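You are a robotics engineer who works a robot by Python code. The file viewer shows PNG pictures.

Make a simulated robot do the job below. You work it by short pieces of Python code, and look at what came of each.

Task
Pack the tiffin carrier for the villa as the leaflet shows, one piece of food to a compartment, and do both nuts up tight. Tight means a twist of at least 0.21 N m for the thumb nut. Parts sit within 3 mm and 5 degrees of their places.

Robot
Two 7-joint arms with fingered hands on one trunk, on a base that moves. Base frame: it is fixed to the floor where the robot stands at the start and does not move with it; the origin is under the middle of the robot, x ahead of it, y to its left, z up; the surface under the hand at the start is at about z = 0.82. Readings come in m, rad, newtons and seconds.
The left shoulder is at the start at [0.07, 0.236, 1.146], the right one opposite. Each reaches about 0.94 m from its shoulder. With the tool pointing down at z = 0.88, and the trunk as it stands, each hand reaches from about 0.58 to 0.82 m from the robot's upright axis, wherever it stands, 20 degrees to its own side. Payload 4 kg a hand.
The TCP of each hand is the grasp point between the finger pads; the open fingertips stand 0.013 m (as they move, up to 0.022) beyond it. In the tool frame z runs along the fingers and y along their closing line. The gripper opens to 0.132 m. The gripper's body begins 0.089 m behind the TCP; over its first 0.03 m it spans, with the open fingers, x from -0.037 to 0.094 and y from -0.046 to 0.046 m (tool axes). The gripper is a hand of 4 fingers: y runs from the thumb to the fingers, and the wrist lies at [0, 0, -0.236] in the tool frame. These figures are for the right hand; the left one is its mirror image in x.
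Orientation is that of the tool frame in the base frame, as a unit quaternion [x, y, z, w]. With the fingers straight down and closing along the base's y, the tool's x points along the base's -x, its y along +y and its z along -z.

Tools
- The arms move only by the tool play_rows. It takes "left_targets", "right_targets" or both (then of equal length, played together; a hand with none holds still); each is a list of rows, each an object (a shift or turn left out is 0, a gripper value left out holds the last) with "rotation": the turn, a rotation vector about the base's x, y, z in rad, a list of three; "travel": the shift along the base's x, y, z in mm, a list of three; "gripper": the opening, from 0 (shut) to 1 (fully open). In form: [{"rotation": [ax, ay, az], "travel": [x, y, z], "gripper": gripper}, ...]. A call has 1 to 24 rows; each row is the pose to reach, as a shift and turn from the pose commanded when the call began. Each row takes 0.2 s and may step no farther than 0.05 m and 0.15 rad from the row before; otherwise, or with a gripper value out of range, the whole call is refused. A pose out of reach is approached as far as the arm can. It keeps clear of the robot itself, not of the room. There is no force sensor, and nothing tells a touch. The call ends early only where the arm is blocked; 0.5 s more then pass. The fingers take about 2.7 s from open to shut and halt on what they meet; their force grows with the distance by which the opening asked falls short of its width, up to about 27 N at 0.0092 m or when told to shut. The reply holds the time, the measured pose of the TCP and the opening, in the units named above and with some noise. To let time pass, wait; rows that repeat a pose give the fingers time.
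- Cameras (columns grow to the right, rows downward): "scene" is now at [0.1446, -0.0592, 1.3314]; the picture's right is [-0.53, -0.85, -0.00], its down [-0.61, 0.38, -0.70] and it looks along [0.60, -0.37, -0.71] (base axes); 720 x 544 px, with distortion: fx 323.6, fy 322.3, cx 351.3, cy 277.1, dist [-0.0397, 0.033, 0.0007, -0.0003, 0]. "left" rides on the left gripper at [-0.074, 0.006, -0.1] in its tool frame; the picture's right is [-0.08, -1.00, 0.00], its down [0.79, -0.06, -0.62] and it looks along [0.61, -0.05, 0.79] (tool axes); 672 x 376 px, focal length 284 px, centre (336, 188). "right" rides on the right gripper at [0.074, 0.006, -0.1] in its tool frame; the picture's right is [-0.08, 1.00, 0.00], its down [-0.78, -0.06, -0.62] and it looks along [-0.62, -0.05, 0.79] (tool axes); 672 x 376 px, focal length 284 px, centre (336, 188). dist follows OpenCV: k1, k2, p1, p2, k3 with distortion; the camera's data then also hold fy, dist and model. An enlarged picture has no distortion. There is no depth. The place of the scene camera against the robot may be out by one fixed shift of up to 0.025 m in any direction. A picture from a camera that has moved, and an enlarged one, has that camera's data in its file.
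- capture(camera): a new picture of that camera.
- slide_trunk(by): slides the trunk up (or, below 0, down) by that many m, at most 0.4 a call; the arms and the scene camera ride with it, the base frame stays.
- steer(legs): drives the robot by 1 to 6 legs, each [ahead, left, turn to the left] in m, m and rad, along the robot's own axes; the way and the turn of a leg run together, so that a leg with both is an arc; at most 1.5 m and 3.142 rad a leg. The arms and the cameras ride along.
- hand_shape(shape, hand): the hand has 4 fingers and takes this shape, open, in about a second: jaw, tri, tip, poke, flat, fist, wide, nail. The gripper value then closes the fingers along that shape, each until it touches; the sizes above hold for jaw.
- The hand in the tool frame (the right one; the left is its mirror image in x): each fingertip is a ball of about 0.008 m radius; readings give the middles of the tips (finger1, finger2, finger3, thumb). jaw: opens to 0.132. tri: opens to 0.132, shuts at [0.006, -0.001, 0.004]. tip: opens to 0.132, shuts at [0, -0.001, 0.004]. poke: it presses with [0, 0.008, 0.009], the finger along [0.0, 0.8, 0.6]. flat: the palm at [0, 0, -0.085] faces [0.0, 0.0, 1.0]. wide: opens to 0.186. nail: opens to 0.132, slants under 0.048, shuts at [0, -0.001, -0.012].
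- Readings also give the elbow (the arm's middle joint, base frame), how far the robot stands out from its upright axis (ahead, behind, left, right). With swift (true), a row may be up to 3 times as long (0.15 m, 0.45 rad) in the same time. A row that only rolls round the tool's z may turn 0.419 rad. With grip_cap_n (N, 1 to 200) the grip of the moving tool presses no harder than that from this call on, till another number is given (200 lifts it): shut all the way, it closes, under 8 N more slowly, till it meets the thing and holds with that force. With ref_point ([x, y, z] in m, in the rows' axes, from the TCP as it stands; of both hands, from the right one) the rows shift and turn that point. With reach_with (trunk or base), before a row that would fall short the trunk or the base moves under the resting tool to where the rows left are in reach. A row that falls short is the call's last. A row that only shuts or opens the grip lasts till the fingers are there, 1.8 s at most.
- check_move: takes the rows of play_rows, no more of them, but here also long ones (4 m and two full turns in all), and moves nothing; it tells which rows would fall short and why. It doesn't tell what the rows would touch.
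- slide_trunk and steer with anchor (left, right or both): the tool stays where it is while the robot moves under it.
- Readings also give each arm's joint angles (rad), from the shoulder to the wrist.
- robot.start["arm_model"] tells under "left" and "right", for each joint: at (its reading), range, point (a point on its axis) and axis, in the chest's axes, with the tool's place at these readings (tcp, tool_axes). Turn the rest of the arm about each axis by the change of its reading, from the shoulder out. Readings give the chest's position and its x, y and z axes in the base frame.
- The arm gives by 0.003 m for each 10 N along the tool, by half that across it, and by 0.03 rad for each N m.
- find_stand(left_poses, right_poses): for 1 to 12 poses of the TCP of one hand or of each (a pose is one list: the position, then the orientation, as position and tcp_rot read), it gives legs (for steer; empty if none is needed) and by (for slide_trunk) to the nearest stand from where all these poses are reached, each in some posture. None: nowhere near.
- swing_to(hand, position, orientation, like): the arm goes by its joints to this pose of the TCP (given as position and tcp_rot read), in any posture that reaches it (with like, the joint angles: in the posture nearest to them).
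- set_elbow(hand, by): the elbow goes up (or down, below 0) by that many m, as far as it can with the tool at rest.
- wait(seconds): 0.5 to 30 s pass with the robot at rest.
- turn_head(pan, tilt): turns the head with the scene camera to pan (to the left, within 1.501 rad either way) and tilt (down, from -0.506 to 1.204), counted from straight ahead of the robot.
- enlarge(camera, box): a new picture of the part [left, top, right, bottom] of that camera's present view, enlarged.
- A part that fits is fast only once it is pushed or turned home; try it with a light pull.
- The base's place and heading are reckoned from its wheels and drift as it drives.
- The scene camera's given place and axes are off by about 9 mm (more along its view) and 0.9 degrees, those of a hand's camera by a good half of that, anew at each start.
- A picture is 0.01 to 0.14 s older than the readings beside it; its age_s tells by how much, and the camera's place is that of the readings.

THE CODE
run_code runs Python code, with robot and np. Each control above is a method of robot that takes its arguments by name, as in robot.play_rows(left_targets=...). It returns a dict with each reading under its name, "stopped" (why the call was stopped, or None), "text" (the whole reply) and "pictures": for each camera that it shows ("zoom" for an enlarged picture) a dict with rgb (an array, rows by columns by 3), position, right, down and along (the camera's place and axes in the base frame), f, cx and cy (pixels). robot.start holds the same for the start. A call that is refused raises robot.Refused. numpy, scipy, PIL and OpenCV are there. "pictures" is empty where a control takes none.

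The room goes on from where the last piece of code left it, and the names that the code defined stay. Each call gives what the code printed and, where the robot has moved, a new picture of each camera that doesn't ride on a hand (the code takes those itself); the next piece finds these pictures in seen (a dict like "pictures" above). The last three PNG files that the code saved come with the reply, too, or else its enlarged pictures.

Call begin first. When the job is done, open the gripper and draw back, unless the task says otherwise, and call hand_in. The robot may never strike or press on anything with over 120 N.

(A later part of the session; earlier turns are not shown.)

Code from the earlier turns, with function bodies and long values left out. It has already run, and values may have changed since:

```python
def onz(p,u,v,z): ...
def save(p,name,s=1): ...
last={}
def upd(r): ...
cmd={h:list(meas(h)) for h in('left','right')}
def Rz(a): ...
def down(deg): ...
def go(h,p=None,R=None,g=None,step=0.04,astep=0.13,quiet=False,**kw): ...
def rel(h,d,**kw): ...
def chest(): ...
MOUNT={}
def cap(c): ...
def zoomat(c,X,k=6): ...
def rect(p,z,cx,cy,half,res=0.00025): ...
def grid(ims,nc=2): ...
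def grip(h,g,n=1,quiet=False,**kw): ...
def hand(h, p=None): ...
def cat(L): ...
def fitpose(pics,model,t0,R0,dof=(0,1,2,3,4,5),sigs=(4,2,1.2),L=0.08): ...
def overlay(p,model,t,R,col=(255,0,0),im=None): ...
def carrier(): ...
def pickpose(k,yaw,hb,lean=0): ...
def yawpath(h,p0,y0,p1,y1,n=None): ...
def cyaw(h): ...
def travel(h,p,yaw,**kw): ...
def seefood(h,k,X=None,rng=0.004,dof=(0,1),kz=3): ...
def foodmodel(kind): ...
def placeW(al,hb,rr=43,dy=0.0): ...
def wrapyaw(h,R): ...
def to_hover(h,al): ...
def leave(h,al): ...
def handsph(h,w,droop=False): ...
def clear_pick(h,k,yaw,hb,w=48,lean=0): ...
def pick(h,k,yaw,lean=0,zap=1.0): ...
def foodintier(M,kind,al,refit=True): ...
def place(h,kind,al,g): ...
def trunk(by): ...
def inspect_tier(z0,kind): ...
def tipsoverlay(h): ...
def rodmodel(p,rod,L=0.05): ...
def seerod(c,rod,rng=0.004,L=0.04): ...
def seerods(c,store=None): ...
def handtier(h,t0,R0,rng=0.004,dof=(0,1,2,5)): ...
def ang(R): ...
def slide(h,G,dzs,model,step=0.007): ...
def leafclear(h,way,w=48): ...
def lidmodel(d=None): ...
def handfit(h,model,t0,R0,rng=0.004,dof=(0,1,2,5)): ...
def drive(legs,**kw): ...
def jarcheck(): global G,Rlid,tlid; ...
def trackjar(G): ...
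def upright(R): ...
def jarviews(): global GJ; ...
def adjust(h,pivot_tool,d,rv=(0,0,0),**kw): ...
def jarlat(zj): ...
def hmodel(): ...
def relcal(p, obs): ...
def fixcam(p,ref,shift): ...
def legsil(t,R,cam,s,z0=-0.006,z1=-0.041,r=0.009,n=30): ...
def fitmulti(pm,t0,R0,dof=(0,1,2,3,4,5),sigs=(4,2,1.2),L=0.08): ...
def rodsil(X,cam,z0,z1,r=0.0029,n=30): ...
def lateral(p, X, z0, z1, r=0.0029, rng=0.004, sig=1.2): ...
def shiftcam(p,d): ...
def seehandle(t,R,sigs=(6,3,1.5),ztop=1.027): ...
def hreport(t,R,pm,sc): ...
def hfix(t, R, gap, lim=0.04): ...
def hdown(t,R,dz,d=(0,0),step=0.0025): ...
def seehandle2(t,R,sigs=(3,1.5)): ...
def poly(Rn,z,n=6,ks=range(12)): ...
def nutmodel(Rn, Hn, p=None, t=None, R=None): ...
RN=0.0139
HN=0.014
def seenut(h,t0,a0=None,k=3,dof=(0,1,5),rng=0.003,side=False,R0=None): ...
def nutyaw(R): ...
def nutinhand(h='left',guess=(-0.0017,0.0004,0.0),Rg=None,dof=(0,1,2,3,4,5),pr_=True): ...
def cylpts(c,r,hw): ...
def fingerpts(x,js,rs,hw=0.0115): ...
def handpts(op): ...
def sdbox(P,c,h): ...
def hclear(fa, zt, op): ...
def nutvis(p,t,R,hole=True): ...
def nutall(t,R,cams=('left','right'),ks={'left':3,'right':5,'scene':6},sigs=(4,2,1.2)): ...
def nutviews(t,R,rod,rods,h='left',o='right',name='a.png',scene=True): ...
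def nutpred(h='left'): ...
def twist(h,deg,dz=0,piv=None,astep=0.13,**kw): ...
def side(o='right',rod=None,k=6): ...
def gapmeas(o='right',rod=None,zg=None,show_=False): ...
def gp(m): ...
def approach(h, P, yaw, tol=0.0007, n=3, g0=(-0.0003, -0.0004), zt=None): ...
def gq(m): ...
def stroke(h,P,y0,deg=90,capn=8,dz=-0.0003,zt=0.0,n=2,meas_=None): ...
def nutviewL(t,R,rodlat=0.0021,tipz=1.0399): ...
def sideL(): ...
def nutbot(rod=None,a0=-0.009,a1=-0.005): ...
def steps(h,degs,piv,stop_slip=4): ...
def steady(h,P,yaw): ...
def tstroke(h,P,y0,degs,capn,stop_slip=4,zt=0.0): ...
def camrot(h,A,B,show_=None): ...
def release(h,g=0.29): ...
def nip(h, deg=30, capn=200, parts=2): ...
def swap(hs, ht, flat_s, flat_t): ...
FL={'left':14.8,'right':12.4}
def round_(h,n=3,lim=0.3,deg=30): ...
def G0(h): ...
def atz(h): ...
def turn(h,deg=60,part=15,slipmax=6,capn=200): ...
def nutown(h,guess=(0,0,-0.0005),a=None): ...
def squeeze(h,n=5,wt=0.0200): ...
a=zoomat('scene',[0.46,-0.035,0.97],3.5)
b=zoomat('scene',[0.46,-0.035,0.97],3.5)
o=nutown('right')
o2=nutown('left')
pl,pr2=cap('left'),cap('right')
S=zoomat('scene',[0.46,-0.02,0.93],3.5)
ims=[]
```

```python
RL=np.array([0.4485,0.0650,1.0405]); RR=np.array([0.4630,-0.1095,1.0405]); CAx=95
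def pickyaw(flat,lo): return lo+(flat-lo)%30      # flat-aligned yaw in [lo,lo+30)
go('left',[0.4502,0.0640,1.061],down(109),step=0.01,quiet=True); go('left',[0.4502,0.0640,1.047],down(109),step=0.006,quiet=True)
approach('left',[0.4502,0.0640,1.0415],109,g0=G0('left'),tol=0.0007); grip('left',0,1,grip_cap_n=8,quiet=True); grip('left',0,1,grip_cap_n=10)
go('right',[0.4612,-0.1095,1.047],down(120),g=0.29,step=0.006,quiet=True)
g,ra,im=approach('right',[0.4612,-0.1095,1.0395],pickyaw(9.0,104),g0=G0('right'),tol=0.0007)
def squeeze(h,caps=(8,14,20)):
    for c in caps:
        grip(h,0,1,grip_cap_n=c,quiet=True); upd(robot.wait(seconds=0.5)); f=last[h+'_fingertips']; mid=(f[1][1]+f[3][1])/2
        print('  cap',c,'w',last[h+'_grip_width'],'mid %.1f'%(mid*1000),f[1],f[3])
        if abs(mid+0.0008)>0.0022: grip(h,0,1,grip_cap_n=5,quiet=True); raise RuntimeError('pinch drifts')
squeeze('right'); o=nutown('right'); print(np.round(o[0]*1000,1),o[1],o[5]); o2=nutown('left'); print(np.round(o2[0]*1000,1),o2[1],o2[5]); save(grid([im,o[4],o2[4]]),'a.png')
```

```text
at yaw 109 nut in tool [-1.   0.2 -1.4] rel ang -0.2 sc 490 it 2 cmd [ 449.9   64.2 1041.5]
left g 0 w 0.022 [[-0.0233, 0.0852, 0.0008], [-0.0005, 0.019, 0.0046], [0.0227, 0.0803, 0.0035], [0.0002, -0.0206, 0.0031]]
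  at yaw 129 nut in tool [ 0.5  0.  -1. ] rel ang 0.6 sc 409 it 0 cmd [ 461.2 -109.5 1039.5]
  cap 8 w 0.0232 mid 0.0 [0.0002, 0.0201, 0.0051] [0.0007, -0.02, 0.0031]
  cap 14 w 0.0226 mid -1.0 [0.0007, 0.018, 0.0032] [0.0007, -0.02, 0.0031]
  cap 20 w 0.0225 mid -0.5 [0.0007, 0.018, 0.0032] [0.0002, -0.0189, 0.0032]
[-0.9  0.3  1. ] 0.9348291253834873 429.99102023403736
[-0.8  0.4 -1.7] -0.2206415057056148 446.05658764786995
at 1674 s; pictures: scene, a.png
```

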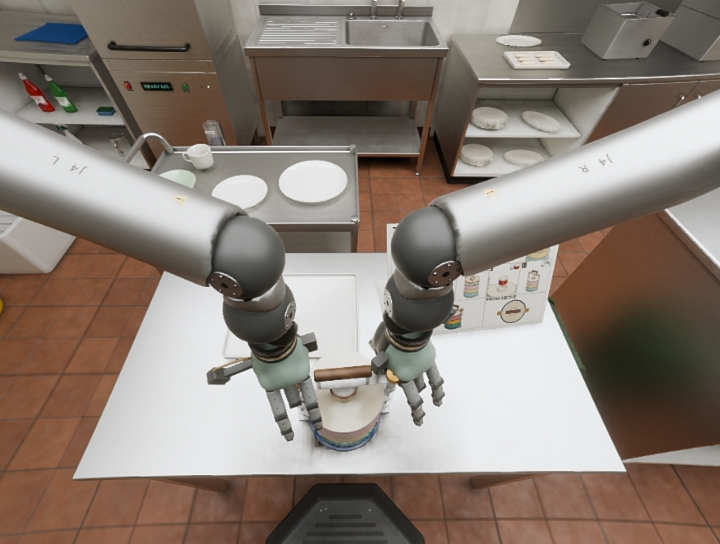

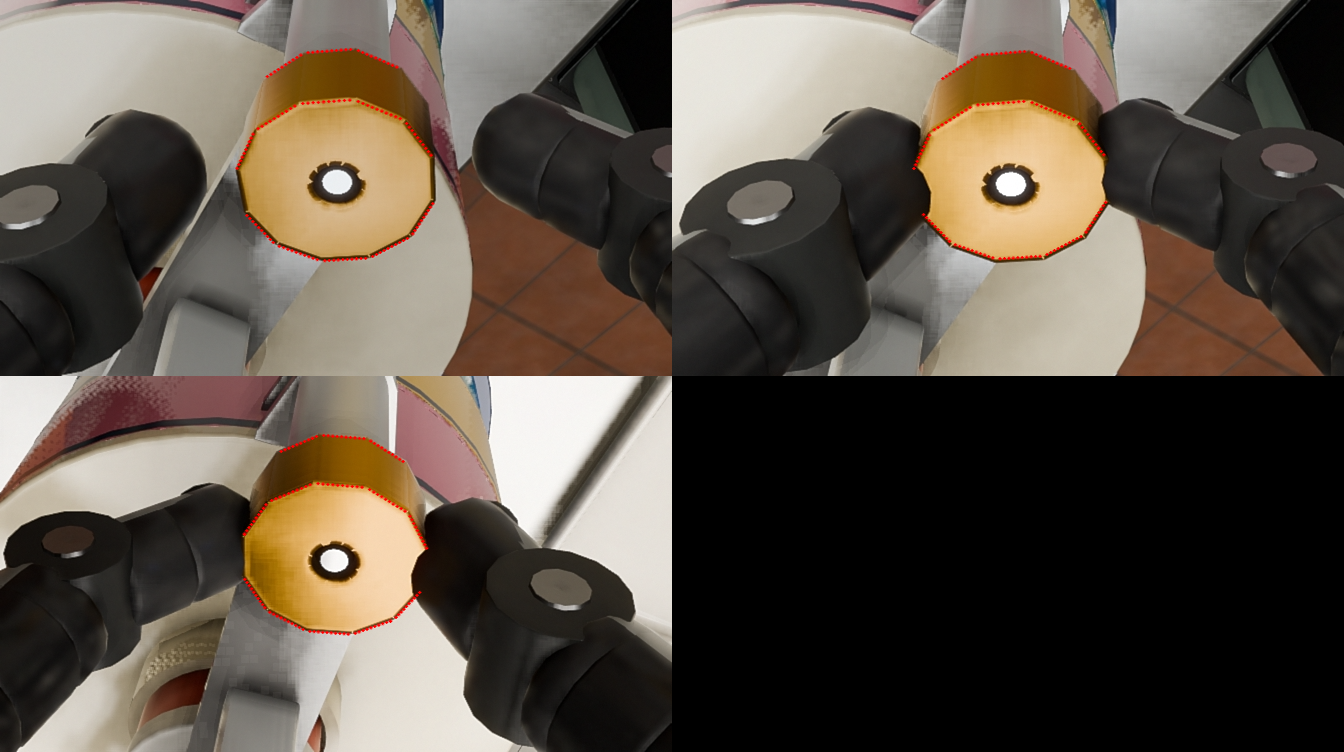

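```python
def steps(h,degs,piv,stop_slip=4):
    g,ra0,tn,ny,im,sc=nutown(h); slip=0; tot=0; ims=[]
    for d in degs:
        if cyaw(h)-d<CAx-41: break
        twist(h,-d,piv=piv,astep=0.075); upd(robot.wait(seconds=0.5)); g,ra,tn,ny,im,sc=nutown(h); ds=(ra-ra0+10)%30-10; slip+=ds; ra0=ra; tot+=d; ims.append(im)
        f=last[h+'_fingertips']; mid=(f[1][1]+f[3][1])/2
        print('  hand turned %d: slip %.1f nut turned %.1f in tool'%(tot,slip,tot-slip),np.round(g*1000,1),'sc %.0f w'%sc,last[h+'_grip_width'],'mid %.1f'%(mid*1000))
        if slip>stop_slip or sc<250 or abs(g[0])>0.003 or abs(mid+0.0008)>0.0025: break
    return ims,slip,tot
ims,slip,tot=steps('right',[12]*5,np.array([0,0,0.005]),7); r,n1=release('right'); save(grid(ims[-4:]),'a.png')
```

```text
hand turned 12: slip 5.5 nut turned 6.5 in tool [-0.9  0.1  1.1] sc 416 w 0.0221 mid -0.5
  hand turned 24: slip 5.7 nut turned 18.3 in tool [ 0.6  0.6 -1.2] sc 380 w 0.0221 mid -0.5
  hand turned 36: slip 7.3 nut turned 28.7 in tool [ 0.1  0.7 -0.7] sc 405 w 0.022 mid -0.3
  release: spring [ 0.048 -0.019  0.358] sd 0.006 shift mm [ 0.11  0.55 -0.7 ] 53 => torque 0.208 N m rel ang 8.2 -> 9.3 flats at 12.4 in tool [ 0.2  0.  -0.2]
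at 1682 s; pictures: scene, a.png
```

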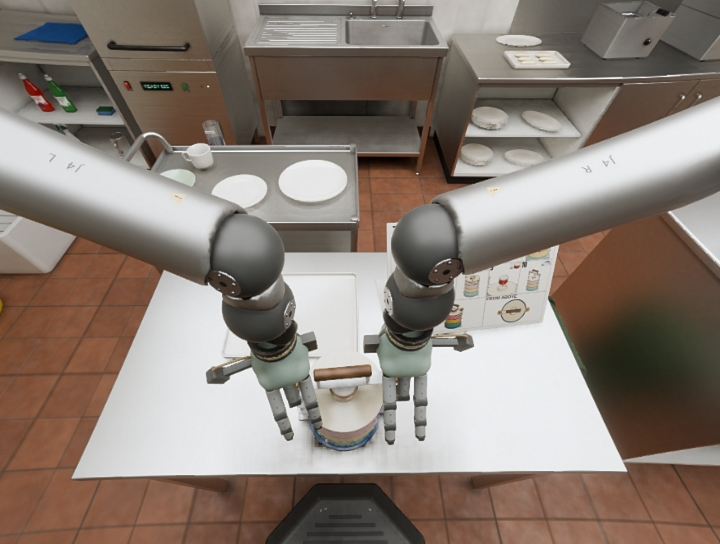

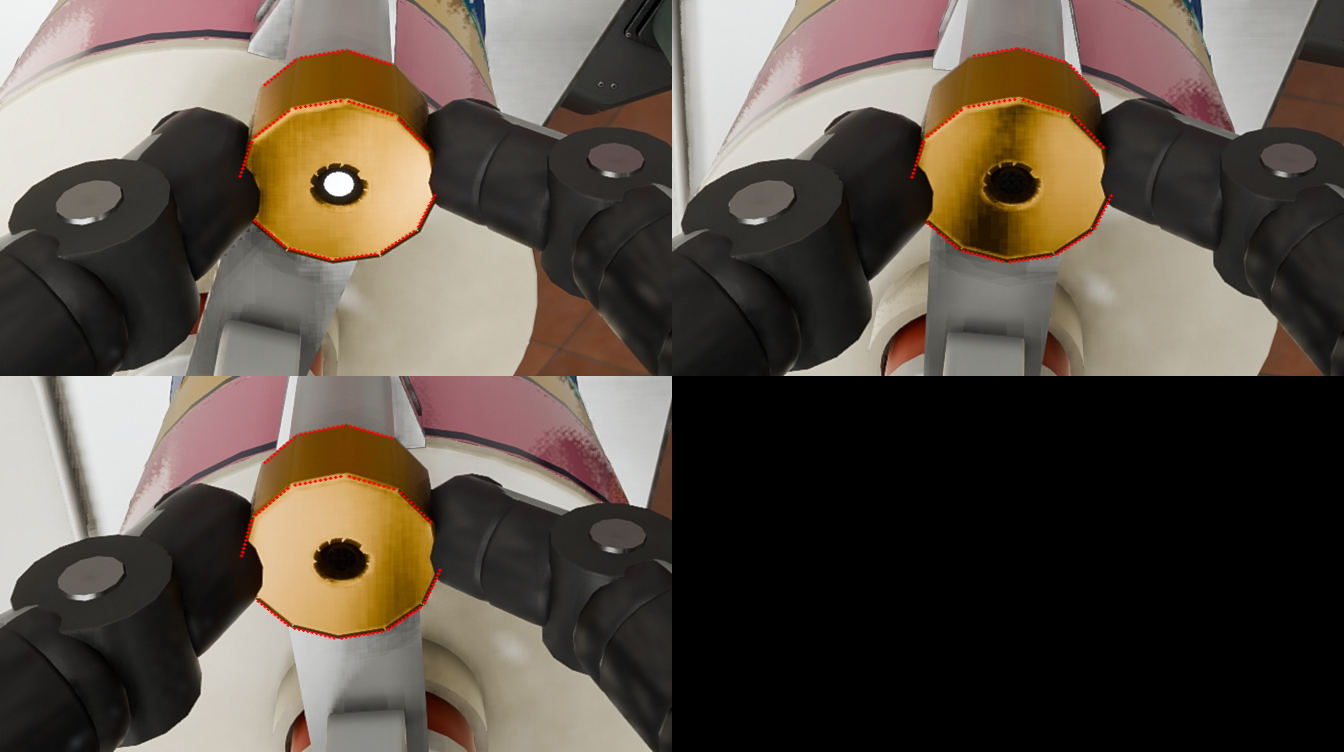

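```python
p=cmd['right'][0].copy(); p[2]=1.0388
g,ra,im=approach('right',p,pickyaw(n1[3]%30+3,100),g0=G0('right'),tol=0.0007)
squeeze('right',(8,16,24))
ims,slip,tot=steps('right',[12,12,12,10],np.array([0,0,0.005]),12); r,n1=release('right'); save(grid(ims[-4:]),'a.png')
o2=nutown('left'); print('left',np.round(o2[0]*1000,1),o2[1],o2[3]%30,o2[5])
```

```text
at yaw 105 nut in tool [ 0.3 -0.6 -2.1] rel ang -2.6 sc 416 it 3 cmd [ 460.2 -109.2 1038.8]
  cap 8 w 0.0241 mid -1.6 [-0.0004, 0.0178, 0.0042] [-0.0002, -0.021, 0.0028]
  cap 16 w 0.0229 mid -1.1 [-0.0004, 0.0178, 0.0042] [0.0003, -0.0199, 0.0034]
  cap 24 w 0.0228 mid -1.1 [-0.0005, 0.0178, 0.0041] [0.0003, -0.0199, 0.0034]
  hand turned 12: slip 7.2 nut turned 4.8 in tool [-0.9 -0.9  0.1] sc 408 w 0.0223 mid -1.6
  hand turned 24: slip 7.7 nut turned 16.3 in tool [-1.2 -0.7  0.5] sc 458 w 0.0222 mid -1.6
  hand turned 36: slip 10.4 nut turned 25.6 in tool [-0.3 -0.5 -1.5] sc 448 w 0.0223 mid -1.6
  hand turned 46: slip 12.5 nut turned 33.5 in tool [ 0.  -0.4 -1.1] sc 429 w 0.0199 mid -1.1
  release: spring [ 0.357 -0.216 -0.009] sd 0.002 shift mm [-0.11 -0.41  0.29] 121 => torque -0.005 N m rel ang 10.6 -> 7.9 flats at 7.3 in tool [ 0.2 -0.  -1.5]
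left [-1.   0.2 -1.1] 7.945658874649183 26.942546627711266 403.83748765998854
at 1700 s; pictures: scene, a.png
```

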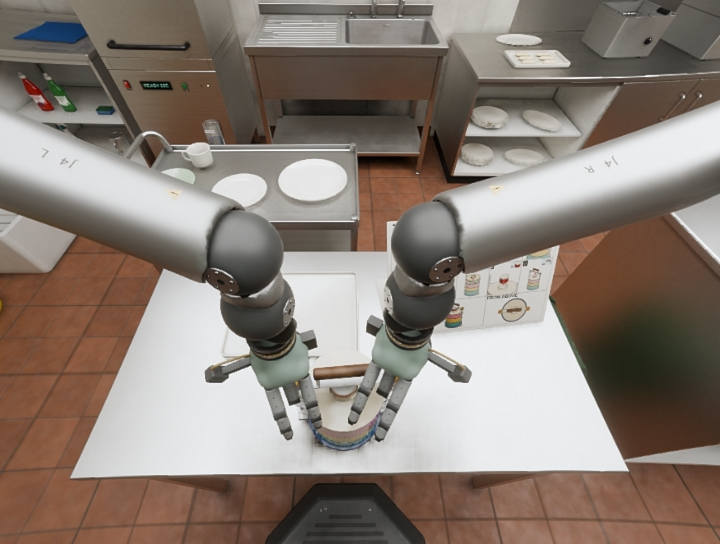

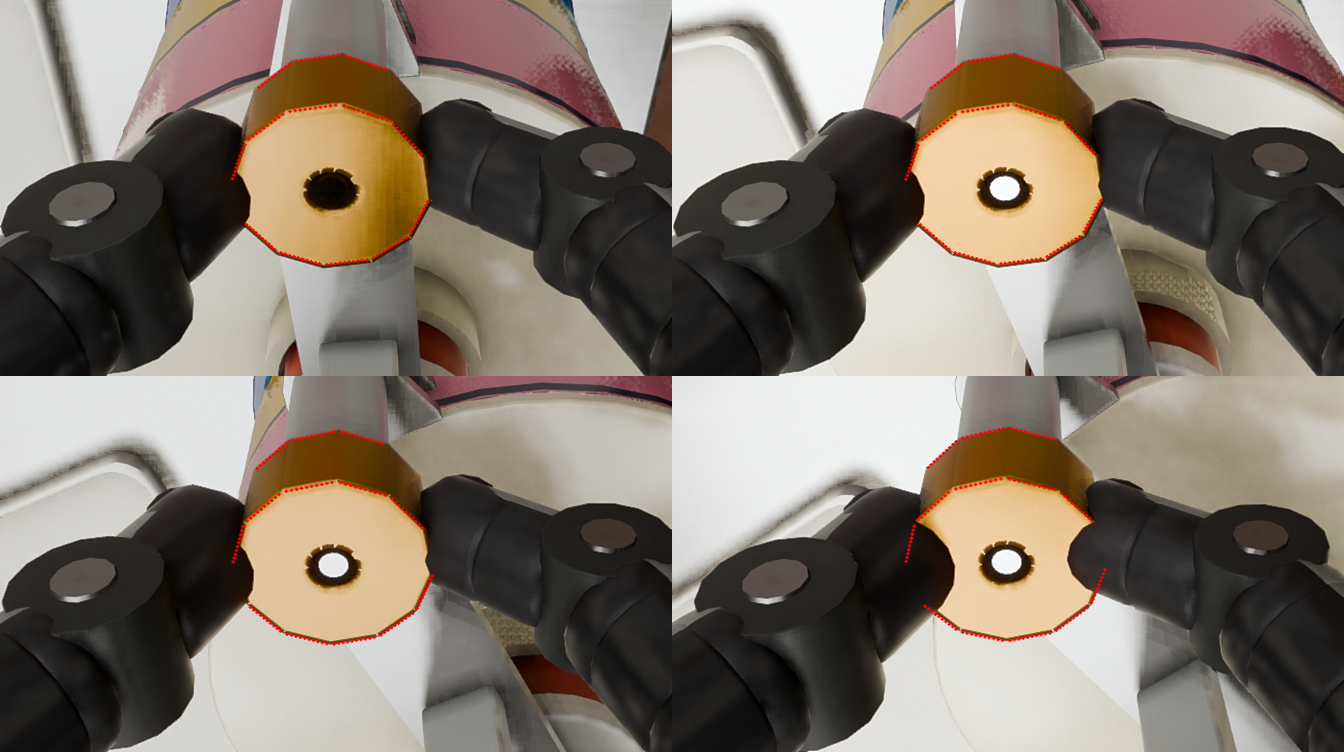

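```python
print(chest()[0],last['left_grip_width'],last['left_fingertips'])
a=o2[4]
r,n1=release('left'); ims=[a,n1[4]]
for k in range(3):
    oL,oR=nutown('left'),nutown('right'); print('t %.0f'%last['time'],'left flats %.1f sc %.0f'%(oL[3]%30,oL[5]),np.round(oL[2]*1000,1),'right flats %.1f sc %.0f'%(oR[3]%30,oR[5]),np.round(oR[2]*1000,1))
    upd(robot.wait(seconds=8))
save(grid(ims+[oL[4],oR[4]]),'a.png')
```

```text
[ 0.1009 -0.0178  1.4032] 0.0177 [[-0.0232, 0.0777, 0.0038], [0.0, 0.015, 0.0051], [0.0232, 0.0772, 0.0039], [-0.0007, -0.0171, 0.0022]]
  release: spring [ 0.023 -0.004  0.006] sd 0.002 shift mm [ 0.1  -0.13  0.36] 99 => torque 0.003 N m rel ang 7.9 -> 8.1 flats at 27.1 in tool [-0.9  0.3 -1.4]
t 1702 left flats 27.1 sc 468 [ 450.2   64.8 1040.3] right flats 7.5 sc 496 [ 462.8 -107.3 1039.7]
t 1710 left flats 27.1 sc 478 [ 450.2   64.7 1040.3] right flats 7.5 sc 485 [ 462.8 -107.3 1039.7]
t 1718 left flats 27.2 sc 467 [ 450.2   64.7 1040.3] right flats 7.4 sc 496 [ 462.8 -107.3 1039.7]
at 1727 s; pictures: scene, a.png
```

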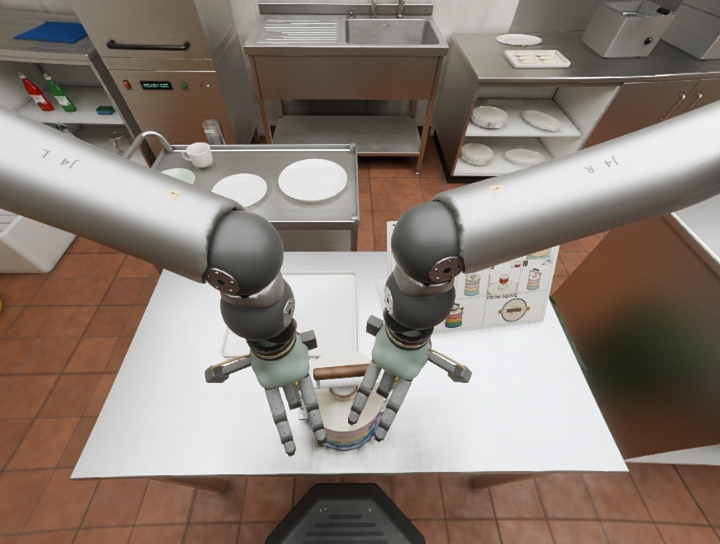

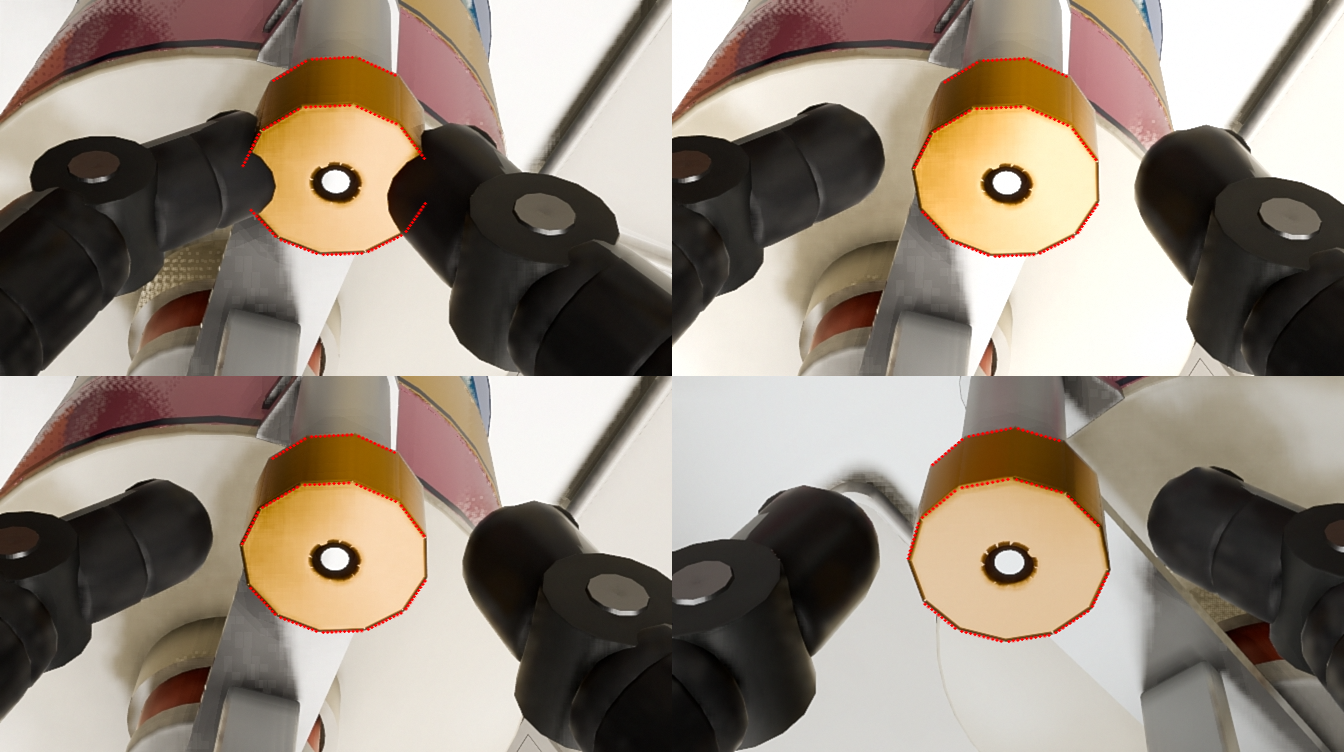

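```python
def state(tag=''):
    oL,oR=nutown('left'),nutown('right'); d=oL[2]-oR[2]; ca=np.degrees(np.arctan2(d[1],d[0]))
    print(tag,'line %.1f | left flats-line %.1f | right flats-line %.1f | chest z %.4f w'%(ca,(oL[3]-ca)%30,(oR[3]-ca)%30,chest()[0][2]),last['left_grip_width'],last['right_grip_width']); FL['left'],FL['right']=oL[3]%30,oR[3]%30; return oL,oR
def cage(h):
    approach(h,atz(h),pickyaw(FL[h],80),g0=G0(h),tol=0.0006); grip(h,0.205,1,quiet=True); upd(robot.wait(seconds=0.5)); print('  cage',last[h+'_grip_width'],last[h+'_fingertips'][1],last[h+'_fingertips'][3])
ZC={'left':1.0412,'right':1.0392}
state('before'); cage('right')
g,ra,im=approach('left',atz('left'),pickyaw(FL['left']+3,100),g0=G0('left'),tol=0.0007)
squeeze('left',(8,16,24)); state('gripped')
ims,slip,tot=steps('left',[10,10],np.array([0,-0.0003,0.005]),12); r,n1=release('left'); oL,oR=state('after'); save(grid(ims+[oL[4],oR[4]]),'a.png')
```

```text
before line 94.2 | left flats-line 23.0 | right flats-line 3.2 | chest z 1.4032 w 0.0376 0.0372
  at yaw 97 nut in tool [ 0.6 -0.6 -1.2] rel ang 0.5 sc 452 it 0 cmd [ 460.2 -109.2 1039.2]
  cage 0.0248 [-0.0001, 0.0193, 0.0054] [0.0002, -0.0227, 0.0034]
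  at yaw 120 nut in tool [-0.5  0.1 -1. ] rel ang -3.9 sc 488 it 1 cmd [ 449.9   64.9 1041.2]
  cap 8 w 0.0241 mid -0.7 [-0.0001, 0.0191, 0.0041] [0.001, -0.0204, 0.0027]
  cap 16 w 0.0225 mid 0.0 [-0.0001, 0.0191, 0.0041] [0.0003, -0.019, 0.0027]
  cap 24 w 0.0223 mid -0.4 [-0.0005, 0.0182, 0.0038] [0.0003, -0.019, 0.0027]
gripped line 94.7 | left flats-line 22.2 | right flats-line 3.2 | chest z 1.4045 w 0.0223 0.0259
  hand turned 10: slip 8.6 nut turned 1.4 in tool [1.2 0.4 0.3] sc 441 w 0.022 mid -0.4
  hand turned 20: slip 15.8 nut turned 4.2 in tool [1.6 0.4 0.2] sc 436 w 0.022 mid -0.4
  release: spring [ 0.034 -0.053  0.632] sd 0.003 shift mm [-0.06  0.28  0.06] 82 => torque 0.368 N m rel ang 12.7 -> -14.7 flats at 25.6 in tool [ 1.   0.  -1.7]
after line 94.1 | left flats-line 21.3 | right flats-line 3.0 | chest z 1.4045 w 0.0403 0.0258
at 1742 s; pictures: scene, a.png
```

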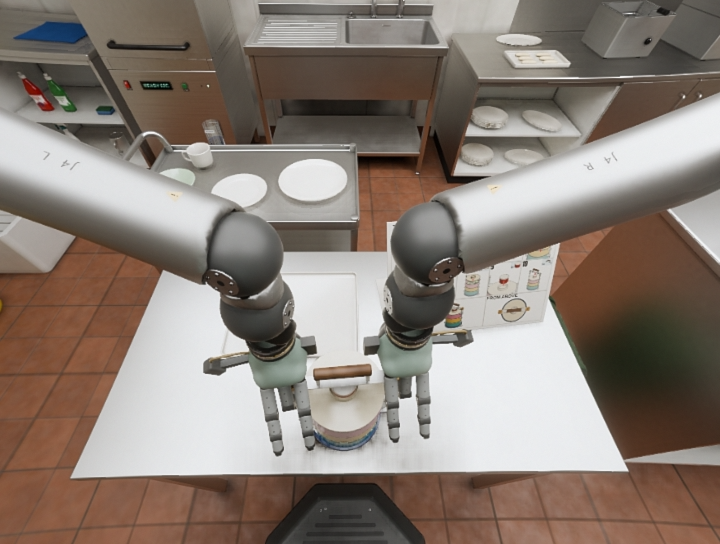

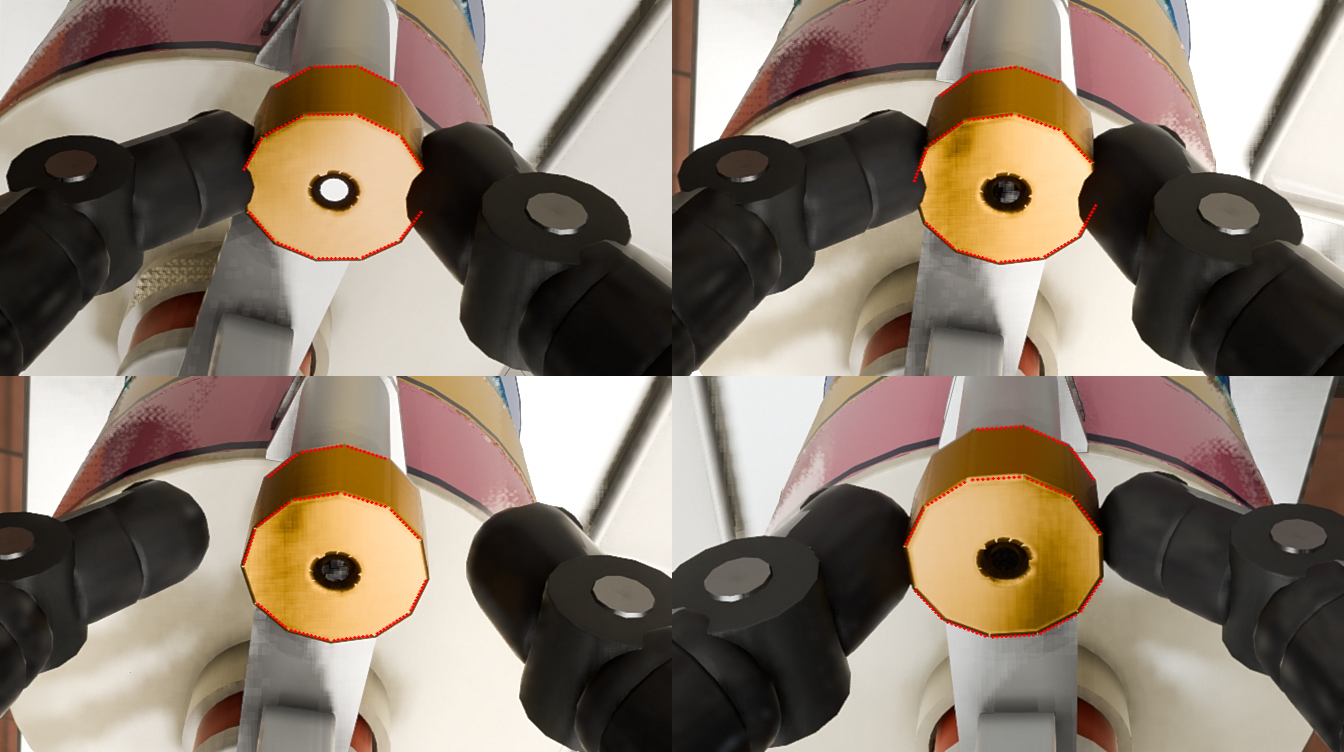

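```python
grip('right',0.29,1,quiet=True); cage('left')
g,ra,im=approach('right',atz('right'),pickyaw(FL['right']+3,100),g0=G0('right'),tol=0.0007)
squeeze('right',(8,16,24)); state('gripped')
ims,slip,tot=steps('right',[10,10],np.array([0,-0.0003,0.005]),12); r,n1=release('right'); oL,oR=state('after'); save(grid(ims+[oL[4],oR[4]]),'a.png')
```

```text
at yaw 85 nut in tool [1.1 0.5 0.5] rel ang -0.2 sc 474 it 3 cmd [ 450.    64.6 1041.2]
  cage 0.0251 [0.0, 0.0205, 0.0054] [-0.0002, -0.0218, 0.0033]
  at yaw 100 nut in tool [ 0.4 -0.4 -1.8] rel ang -2.5 sc 440 it 2 cmd [ 460.5 -109.6 1039.2]
  cap 8 w 0.0216 mid -1.5 [0.0002, 0.0178, 0.0049] [0.0001, -0.0208, 0.0036]
  cap 16 w 0.0214 mid -1.5 [0.0002, 0.0178, 0.0049] [0.0001, -0.0208, 0.003]
  cap 24 w 0.0209 mid -2.3 [-0.0004, 0.0163, 0.0051] [0.0001, -0.0208, 0.003]
gripped line 94.7 | left flats-line 20.8 | right flats-line 2.9 | chest z 1.4007 w 0.0267 0.0209
  hand turned 10: slip 4.4 nut turned 5.6 in tool [-0.1  0.  -1.5] sc 412 w 0.0209 mid -1.7
  hand turned 20: slip 5.1 nut turned 14.9 in tool [-1.2 -0.3  0.6] sc 467 w 0.0209 mid -1.7
  release: spring [-0.189  0.025  0.349] sd 0.002 shift mm [ 0.1  -0.2  -0.28] 123 => torque 0.203 N m rel ang 2.8 -> 3.4 flats at 23.5 in tool [-0.3 -0.1 -1. ]
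after line 94.3 | left flats-line 21.3 | right flats-line 19.2 | chest z 1.4012 w 0.0266 0.0384
at 1762 s; pictures: scene, a.png
```

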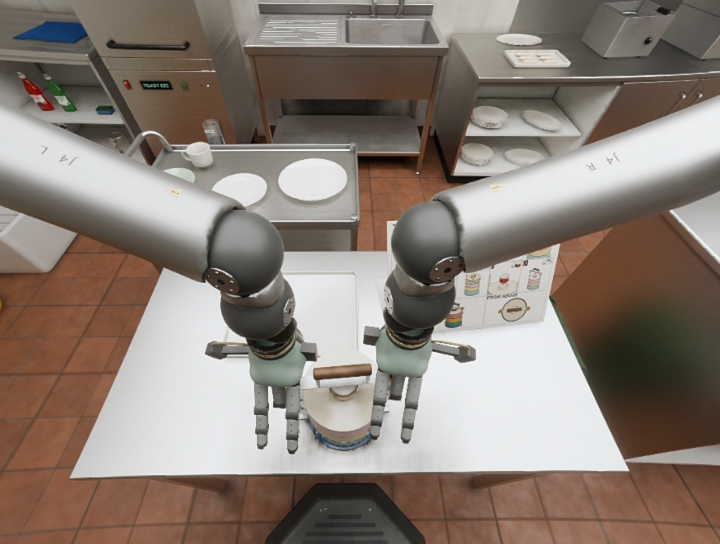

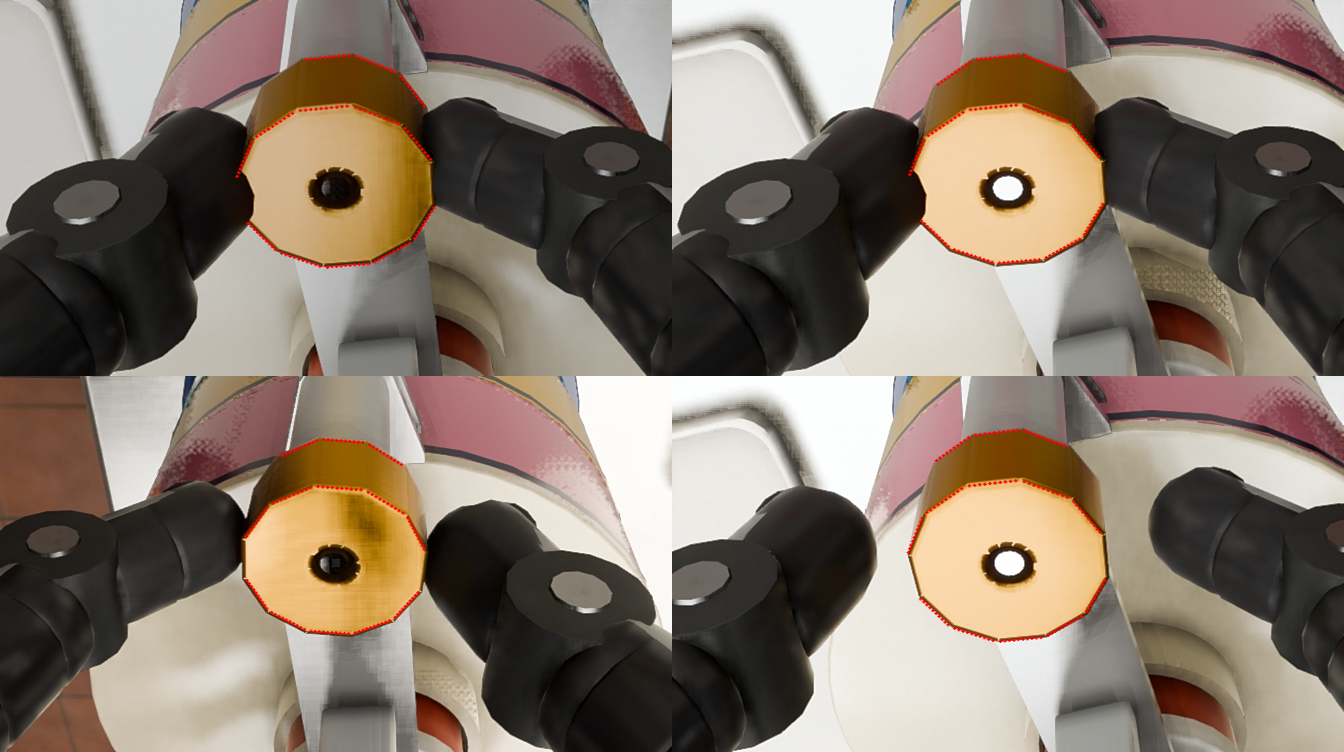

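```python
def nip2(h,degs=(10,10),lo=100):
    g,ra,im=approach(h,atz(h),pickyaw(FL[h]+3,lo),g0=G0(h),tol=0.0007)
    squeeze(h,(8,16)); state('gripped')
    ims,slip,tot=steps(h,degs,np.array([0,-0.0003,0.005]),11); r,n1=release(h); oL,oR=state('after'); return ims,r,slip
allims=[]
for k in range(2):
    ims,r,slip=nip2('right',(10,8,8)); allims+=ims[-2:]
    if r[0][2]>0.52 or r[0][2]<0.25: break
save(grid(allims),'a.png')
```

```text
at yaw 116 nut in tool [-0.  -0.4  0.8] rel ang -2.1 sc 429 it 1 cmd [ 460.6 -108.3 1039.2]
  cap 8 w 0.0231 mid -1.2 [-0.0002, 0.019, 0.0046] [0.0001, -0.0215, 0.0031]
  cap 16 w 0.0232 mid -1.2 [-0.0002, 0.019, 0.0046] [0.0001, -0.0215, 0.0031]
gripped line 94.0 | left flats-line 21.2 | right flats-line 19.6 | chest z 1.4026 w 0.0266 0.0232
  hand turned 10: slip 8.7 nut turned 1.3 in tool [ 0.8 -0.1  0.6] sc 412 w 0.0229 mid -1.9
  hand turned 18: slip 16.8 nut turned 1.2 in tool [ 0.9 -0.2 -1.2] sc 404 w 0.0225 mid -1.4
  release: spring [ 0.059 -0.019  0.176] sd 0.005 shift mm [ 0.03 -0.07 -0.54] 40 => torque 0.102 N m rel ang 14.1 -> -14.8 flats at 23.6 in tool [ 1.  -0.1 -0.8]
after line 94.4 | left flats-line 21.0 | right flats-line 19.2 | chest z 1.4045 w 0.0266 0.0393
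at 1773 s; pictures: scene, a.png
```

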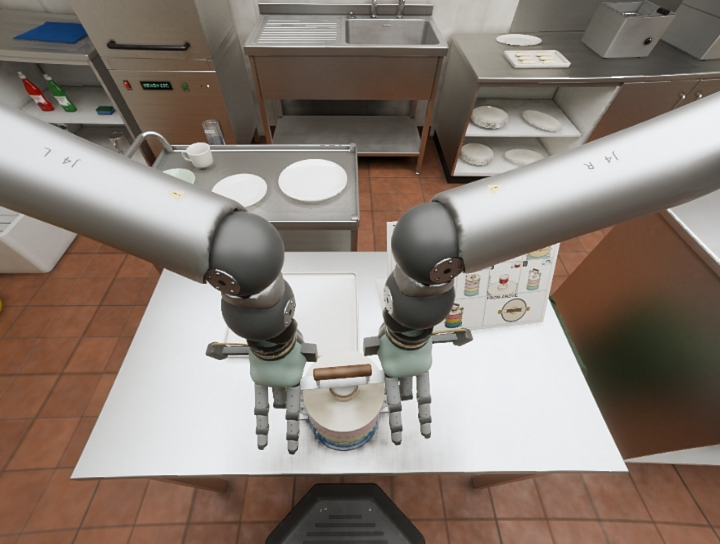

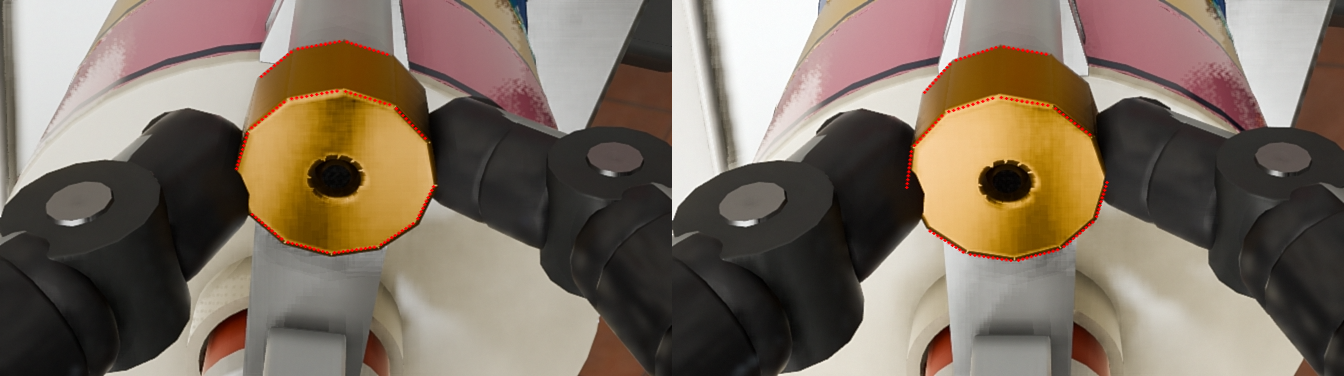

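```python
def gapf(h): f=last[h+'_fingertips']; return (f[1][1]-f[3][1])*1000,(f[1][1]+f[3][1])*500
ZC['right']=1.0396
g,ra,im=approach('right',atz('right'),pickyaw(FL['right']+2,100),g0=G0('right'),tol=0.0007)
ims=[]
grip('right',0,1,grip_cap_n=200,quiet=True)
for k in range(3):
    upd(robot.wait(seconds=0.7)); o=nutown('right'); ims.append(o[4]); print(gapf('right'),last['right_grip_width'],np.round(o[0]*1000,1),round(o[1],1),'left w',last['left_grip_width'],last['right_fingertips'][0])
    if abs(gapf('right')[1]+1)>2.5: grip('right',0.29,1,grip_cap_n=8); break
    if k<2: grip('right',0,2,grip_cap_n=200,quiet=True)
save(grid([im]+ims),'a.png')
```

```text
at yaw 116 nut in tool [0.8 0.  1. ] rel ang -1.5 sc 422 it 0 cmd [ 460.6 -108.2 1039.6]
(38.5, -0.7500000000000007) 0.0227 [ 2.1 -0.2  0.4] -0.9 left w 0.0266 [0.0229, 0.0853, 0.0011]
(38.5, -0.7500000000000007) 0.0227 [ 2.  -0.2  0.4] -1.1 left w 0.0266 [0.0234, 0.0836, 0.0015]
(38.5, -0.7500000000000007) 0.0227 [ 2.  -0.2  0.4] -1.0 left w 0.0266 [0.0234, 0.0836, 0.0015]
at 1779 s; pictures: scene, a.png
```

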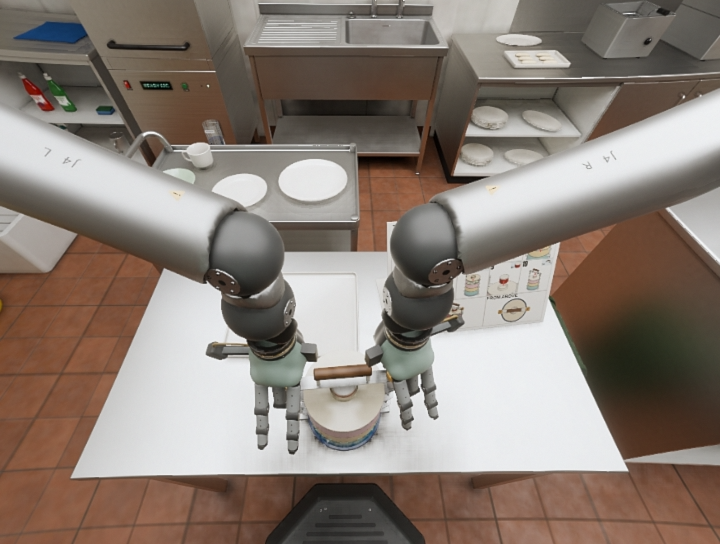

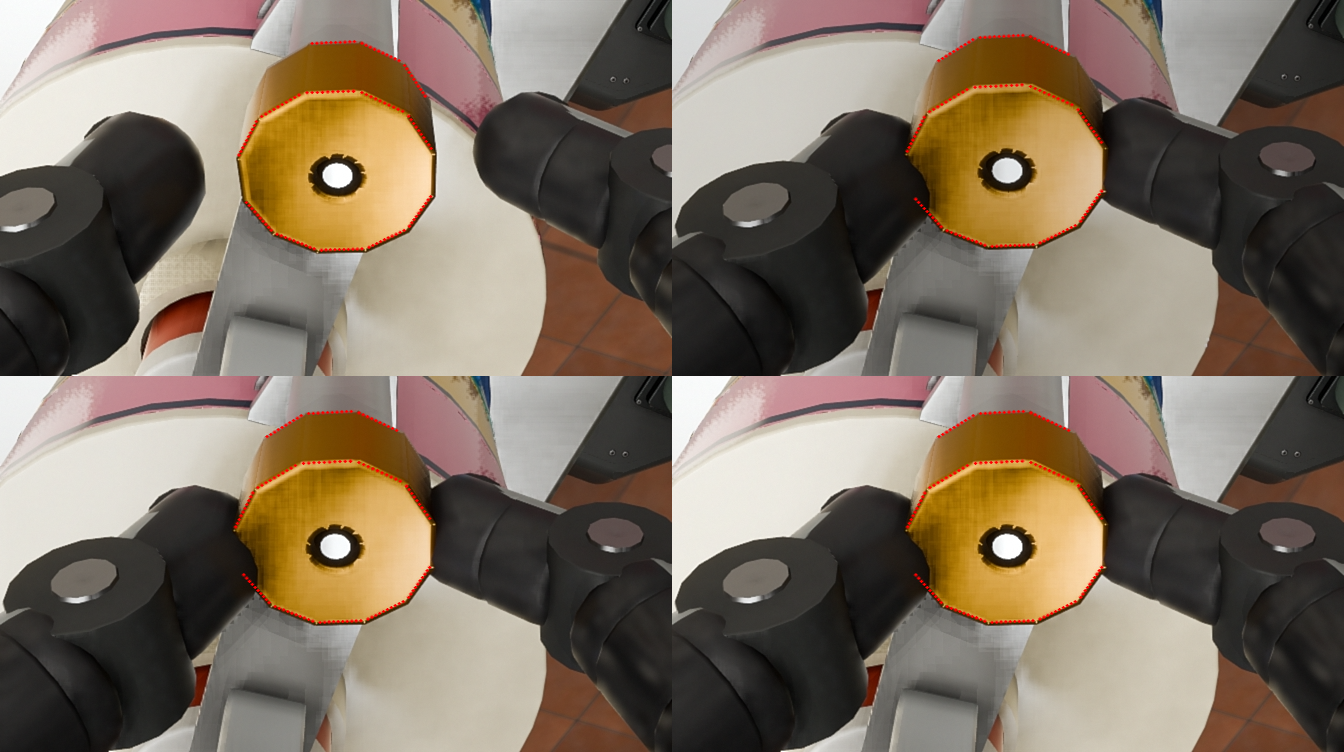

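```python
def rayxy(h,g,z=-0.0012):
    c=MOUNT[h][0]; return c+(g-c)*(z-c[2])/(g[2]-c[2])
def nutwidth(h):
    # depth from the outer outline's width (brass vs. background), as tool z of the nut's top
    g,ra,tn,ny,im,sc=nutown(h); Z=zoomat(h,tn,3); th,Rh=hand(h,Z); R=Rz(np.radians(ny)); x=Z['rgb'].astype(np.float32); yel=(np.minimum(x[...,0],x[...,1])-x[...,2])/(x.sum(2)+20)
    Y=dict(Z); Y={k:v for k,v in Z.items() if k in('position','right','down','along','f','cx','cy')}; Y['rgb']=np.repeat((np.clip((yel-0.03)/0.04,0,1)*255).astype(np.uint8)[...,None],3,2)
    c=R.inv().apply(Z['position']-tn); fac=[c[0]*np.cos(np.radians(30*k))+c[1]*np.sin(np.radians(30*k))>RN for k in range(12)]
    md=cat(poly(RN,0,10,[k for k in range(12) if not fac[k]])+poly(RN,-HN,10,[k for k in range(12) if fac[k]])); t1,R1,sc=fitpose([Y],md,tn,R,dof=(0,1,2),sigs=(2.5,1.2),L=0.014)
    return Rh.inv().apply(t1-th),ra,overlay(Z,md,t1,R1),sc
def centre(h,yaw,tgt,n=4):
    approach(h,cmd[h][0],yaw,n=0)
    for i in range(n+1):
        g,ra,im,sc=nutwidth(h); e=g-tgt; print('   nut in tool',np.round(g*1000,1),'rel ang %.1f sc %.0f'%(ra,sc))
        if i==n or (np.hypot(e[0],e[1])<0.0007 and abs(e[2])<0.0007) or np.linalg.norm(e)>0.005: break
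        rel(h,cmd[h][1].apply(e)*0.8,quiet=True); upd(robot.wait(seconds=0.5))
    return g,ra,im
grip('right',0.29,1,quiet=True); upd(robot.wait(seconds=0.5))
g,ra,im,sc=nutwidth('right'); print(np.round(g*1000,1),ra,sc); g2,ra2,im2,sc2=nutwidth('left'); print(np.round(g2*1000,1),ra2,sc2); save(grid([im,im2]),'a.png')
```

```text
[ 1.8  0.3 -1. ] -2.082942356644253 744.0489540503097
[-0.9  0.5 -2.4] -0.02693710061042509 665.9114573393111
at 1781 s; pictures: scene, a.png
```

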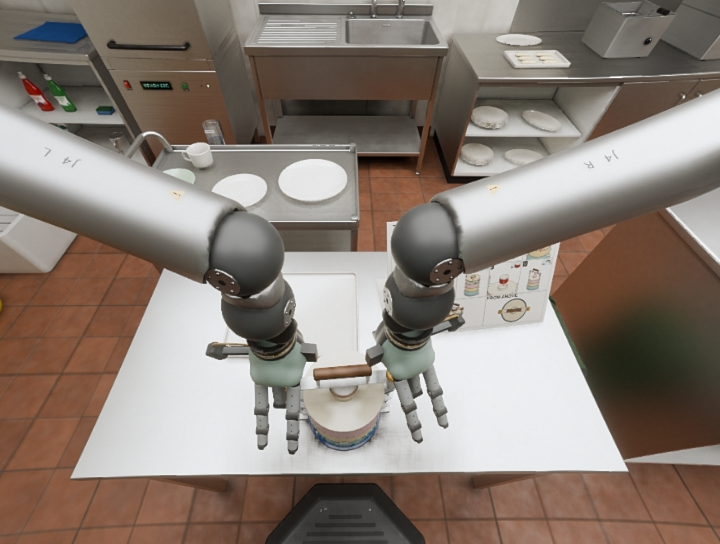

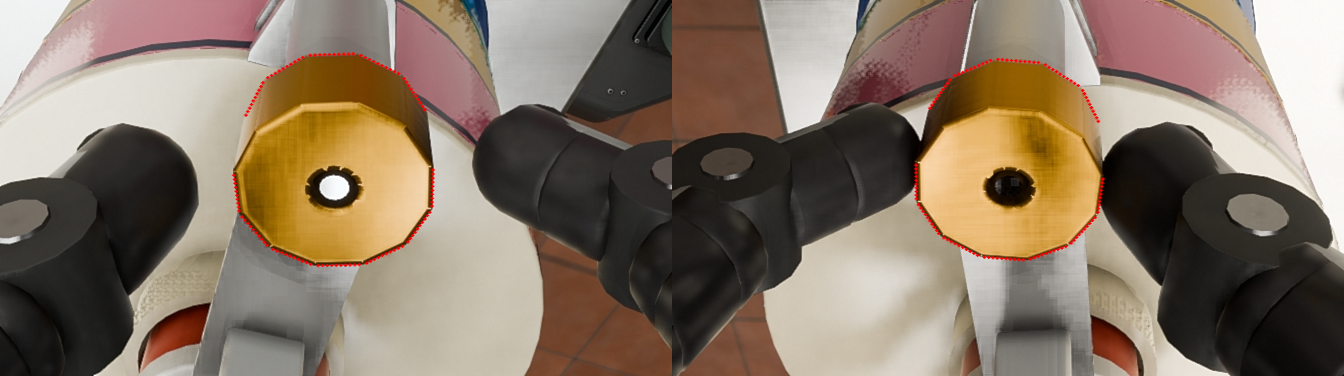

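```python
TG={'right':np.array([0.0008,-0.0003,-0.0026]),'left':np.array([-0.0008,-0.0003,-0.0026])}
def nip3(h,degs=(8,8,8),lo=100,caps=(8,24)):
    g,ra,im=centre(h,pickyaw(FL[h]+3,lo),TG[h])
    squeeze(h,caps); o=state('gripped')[h=='right']; print('  gap',gapf(h))
    ims,slip,tot=steps(h,degs,np.array([0,-0.0003,0.005]),11); r,n1=release(h); state('after'); save(grid([im,o[4]]+ims[-2:]),'a.png'); return r,slip
r,slip=nip3('right')
```

```text
at yaw 117 nut in tool [0.6 0.  0.5] rel ang -2.7 sc 429 it 0 cmd [ 460.6 -108.2 1039.6]
   nut in tool [ 1.7  0.3 -1.6] rel ang -2.7 sc 745
   nut in tool [ 1.  -0.7 -2. ] rel ang -2.4 sc 742
  cap 8 w 0.0248 mid -1.7 [0.0004, 0.0189, 0.0041] [0.0001, -0.0223, 0.0033]
  cap 24 w 0.0236 mid -1.1 [-0.0003, 0.0184, 0.0049] [0.0, -0.0205, 0.0035]
gripped line 94.2 | left flats-line 21.2 | right flats-line 20.5 | chest z 1.4045 w 0.0266 0.0236
  gap (38.900000000000006, -1.0500000000000005)
  hand turned 8: slip 6.6 nut turned 1.4 in tool [ 0.5 -0.4 -0.1] sc 422 w 0.0234 mid -1.1
  hand turned 16: slip 13.9 nut turned 2.1 in tool [ 0.8 -0.4 -2.3] sc 401 w 0.0237 mid -1.4
  release: spring [ 0.072 -0.03   0.173] sd 0.004 shift mm [ 0.47 -0.36 -0.84] 39 => torque 0.101 N m rel ang 11.8 -> 13.1 flats at 23.7 in tool [ 0.5 -0.5 -1.8]
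after line 94.3 | left flats-line 20.9 | right flats-line 19.3 | chest z 1.4006 w 0.0267 0.0384
at 1792 s; pictures: scene, a.png
```

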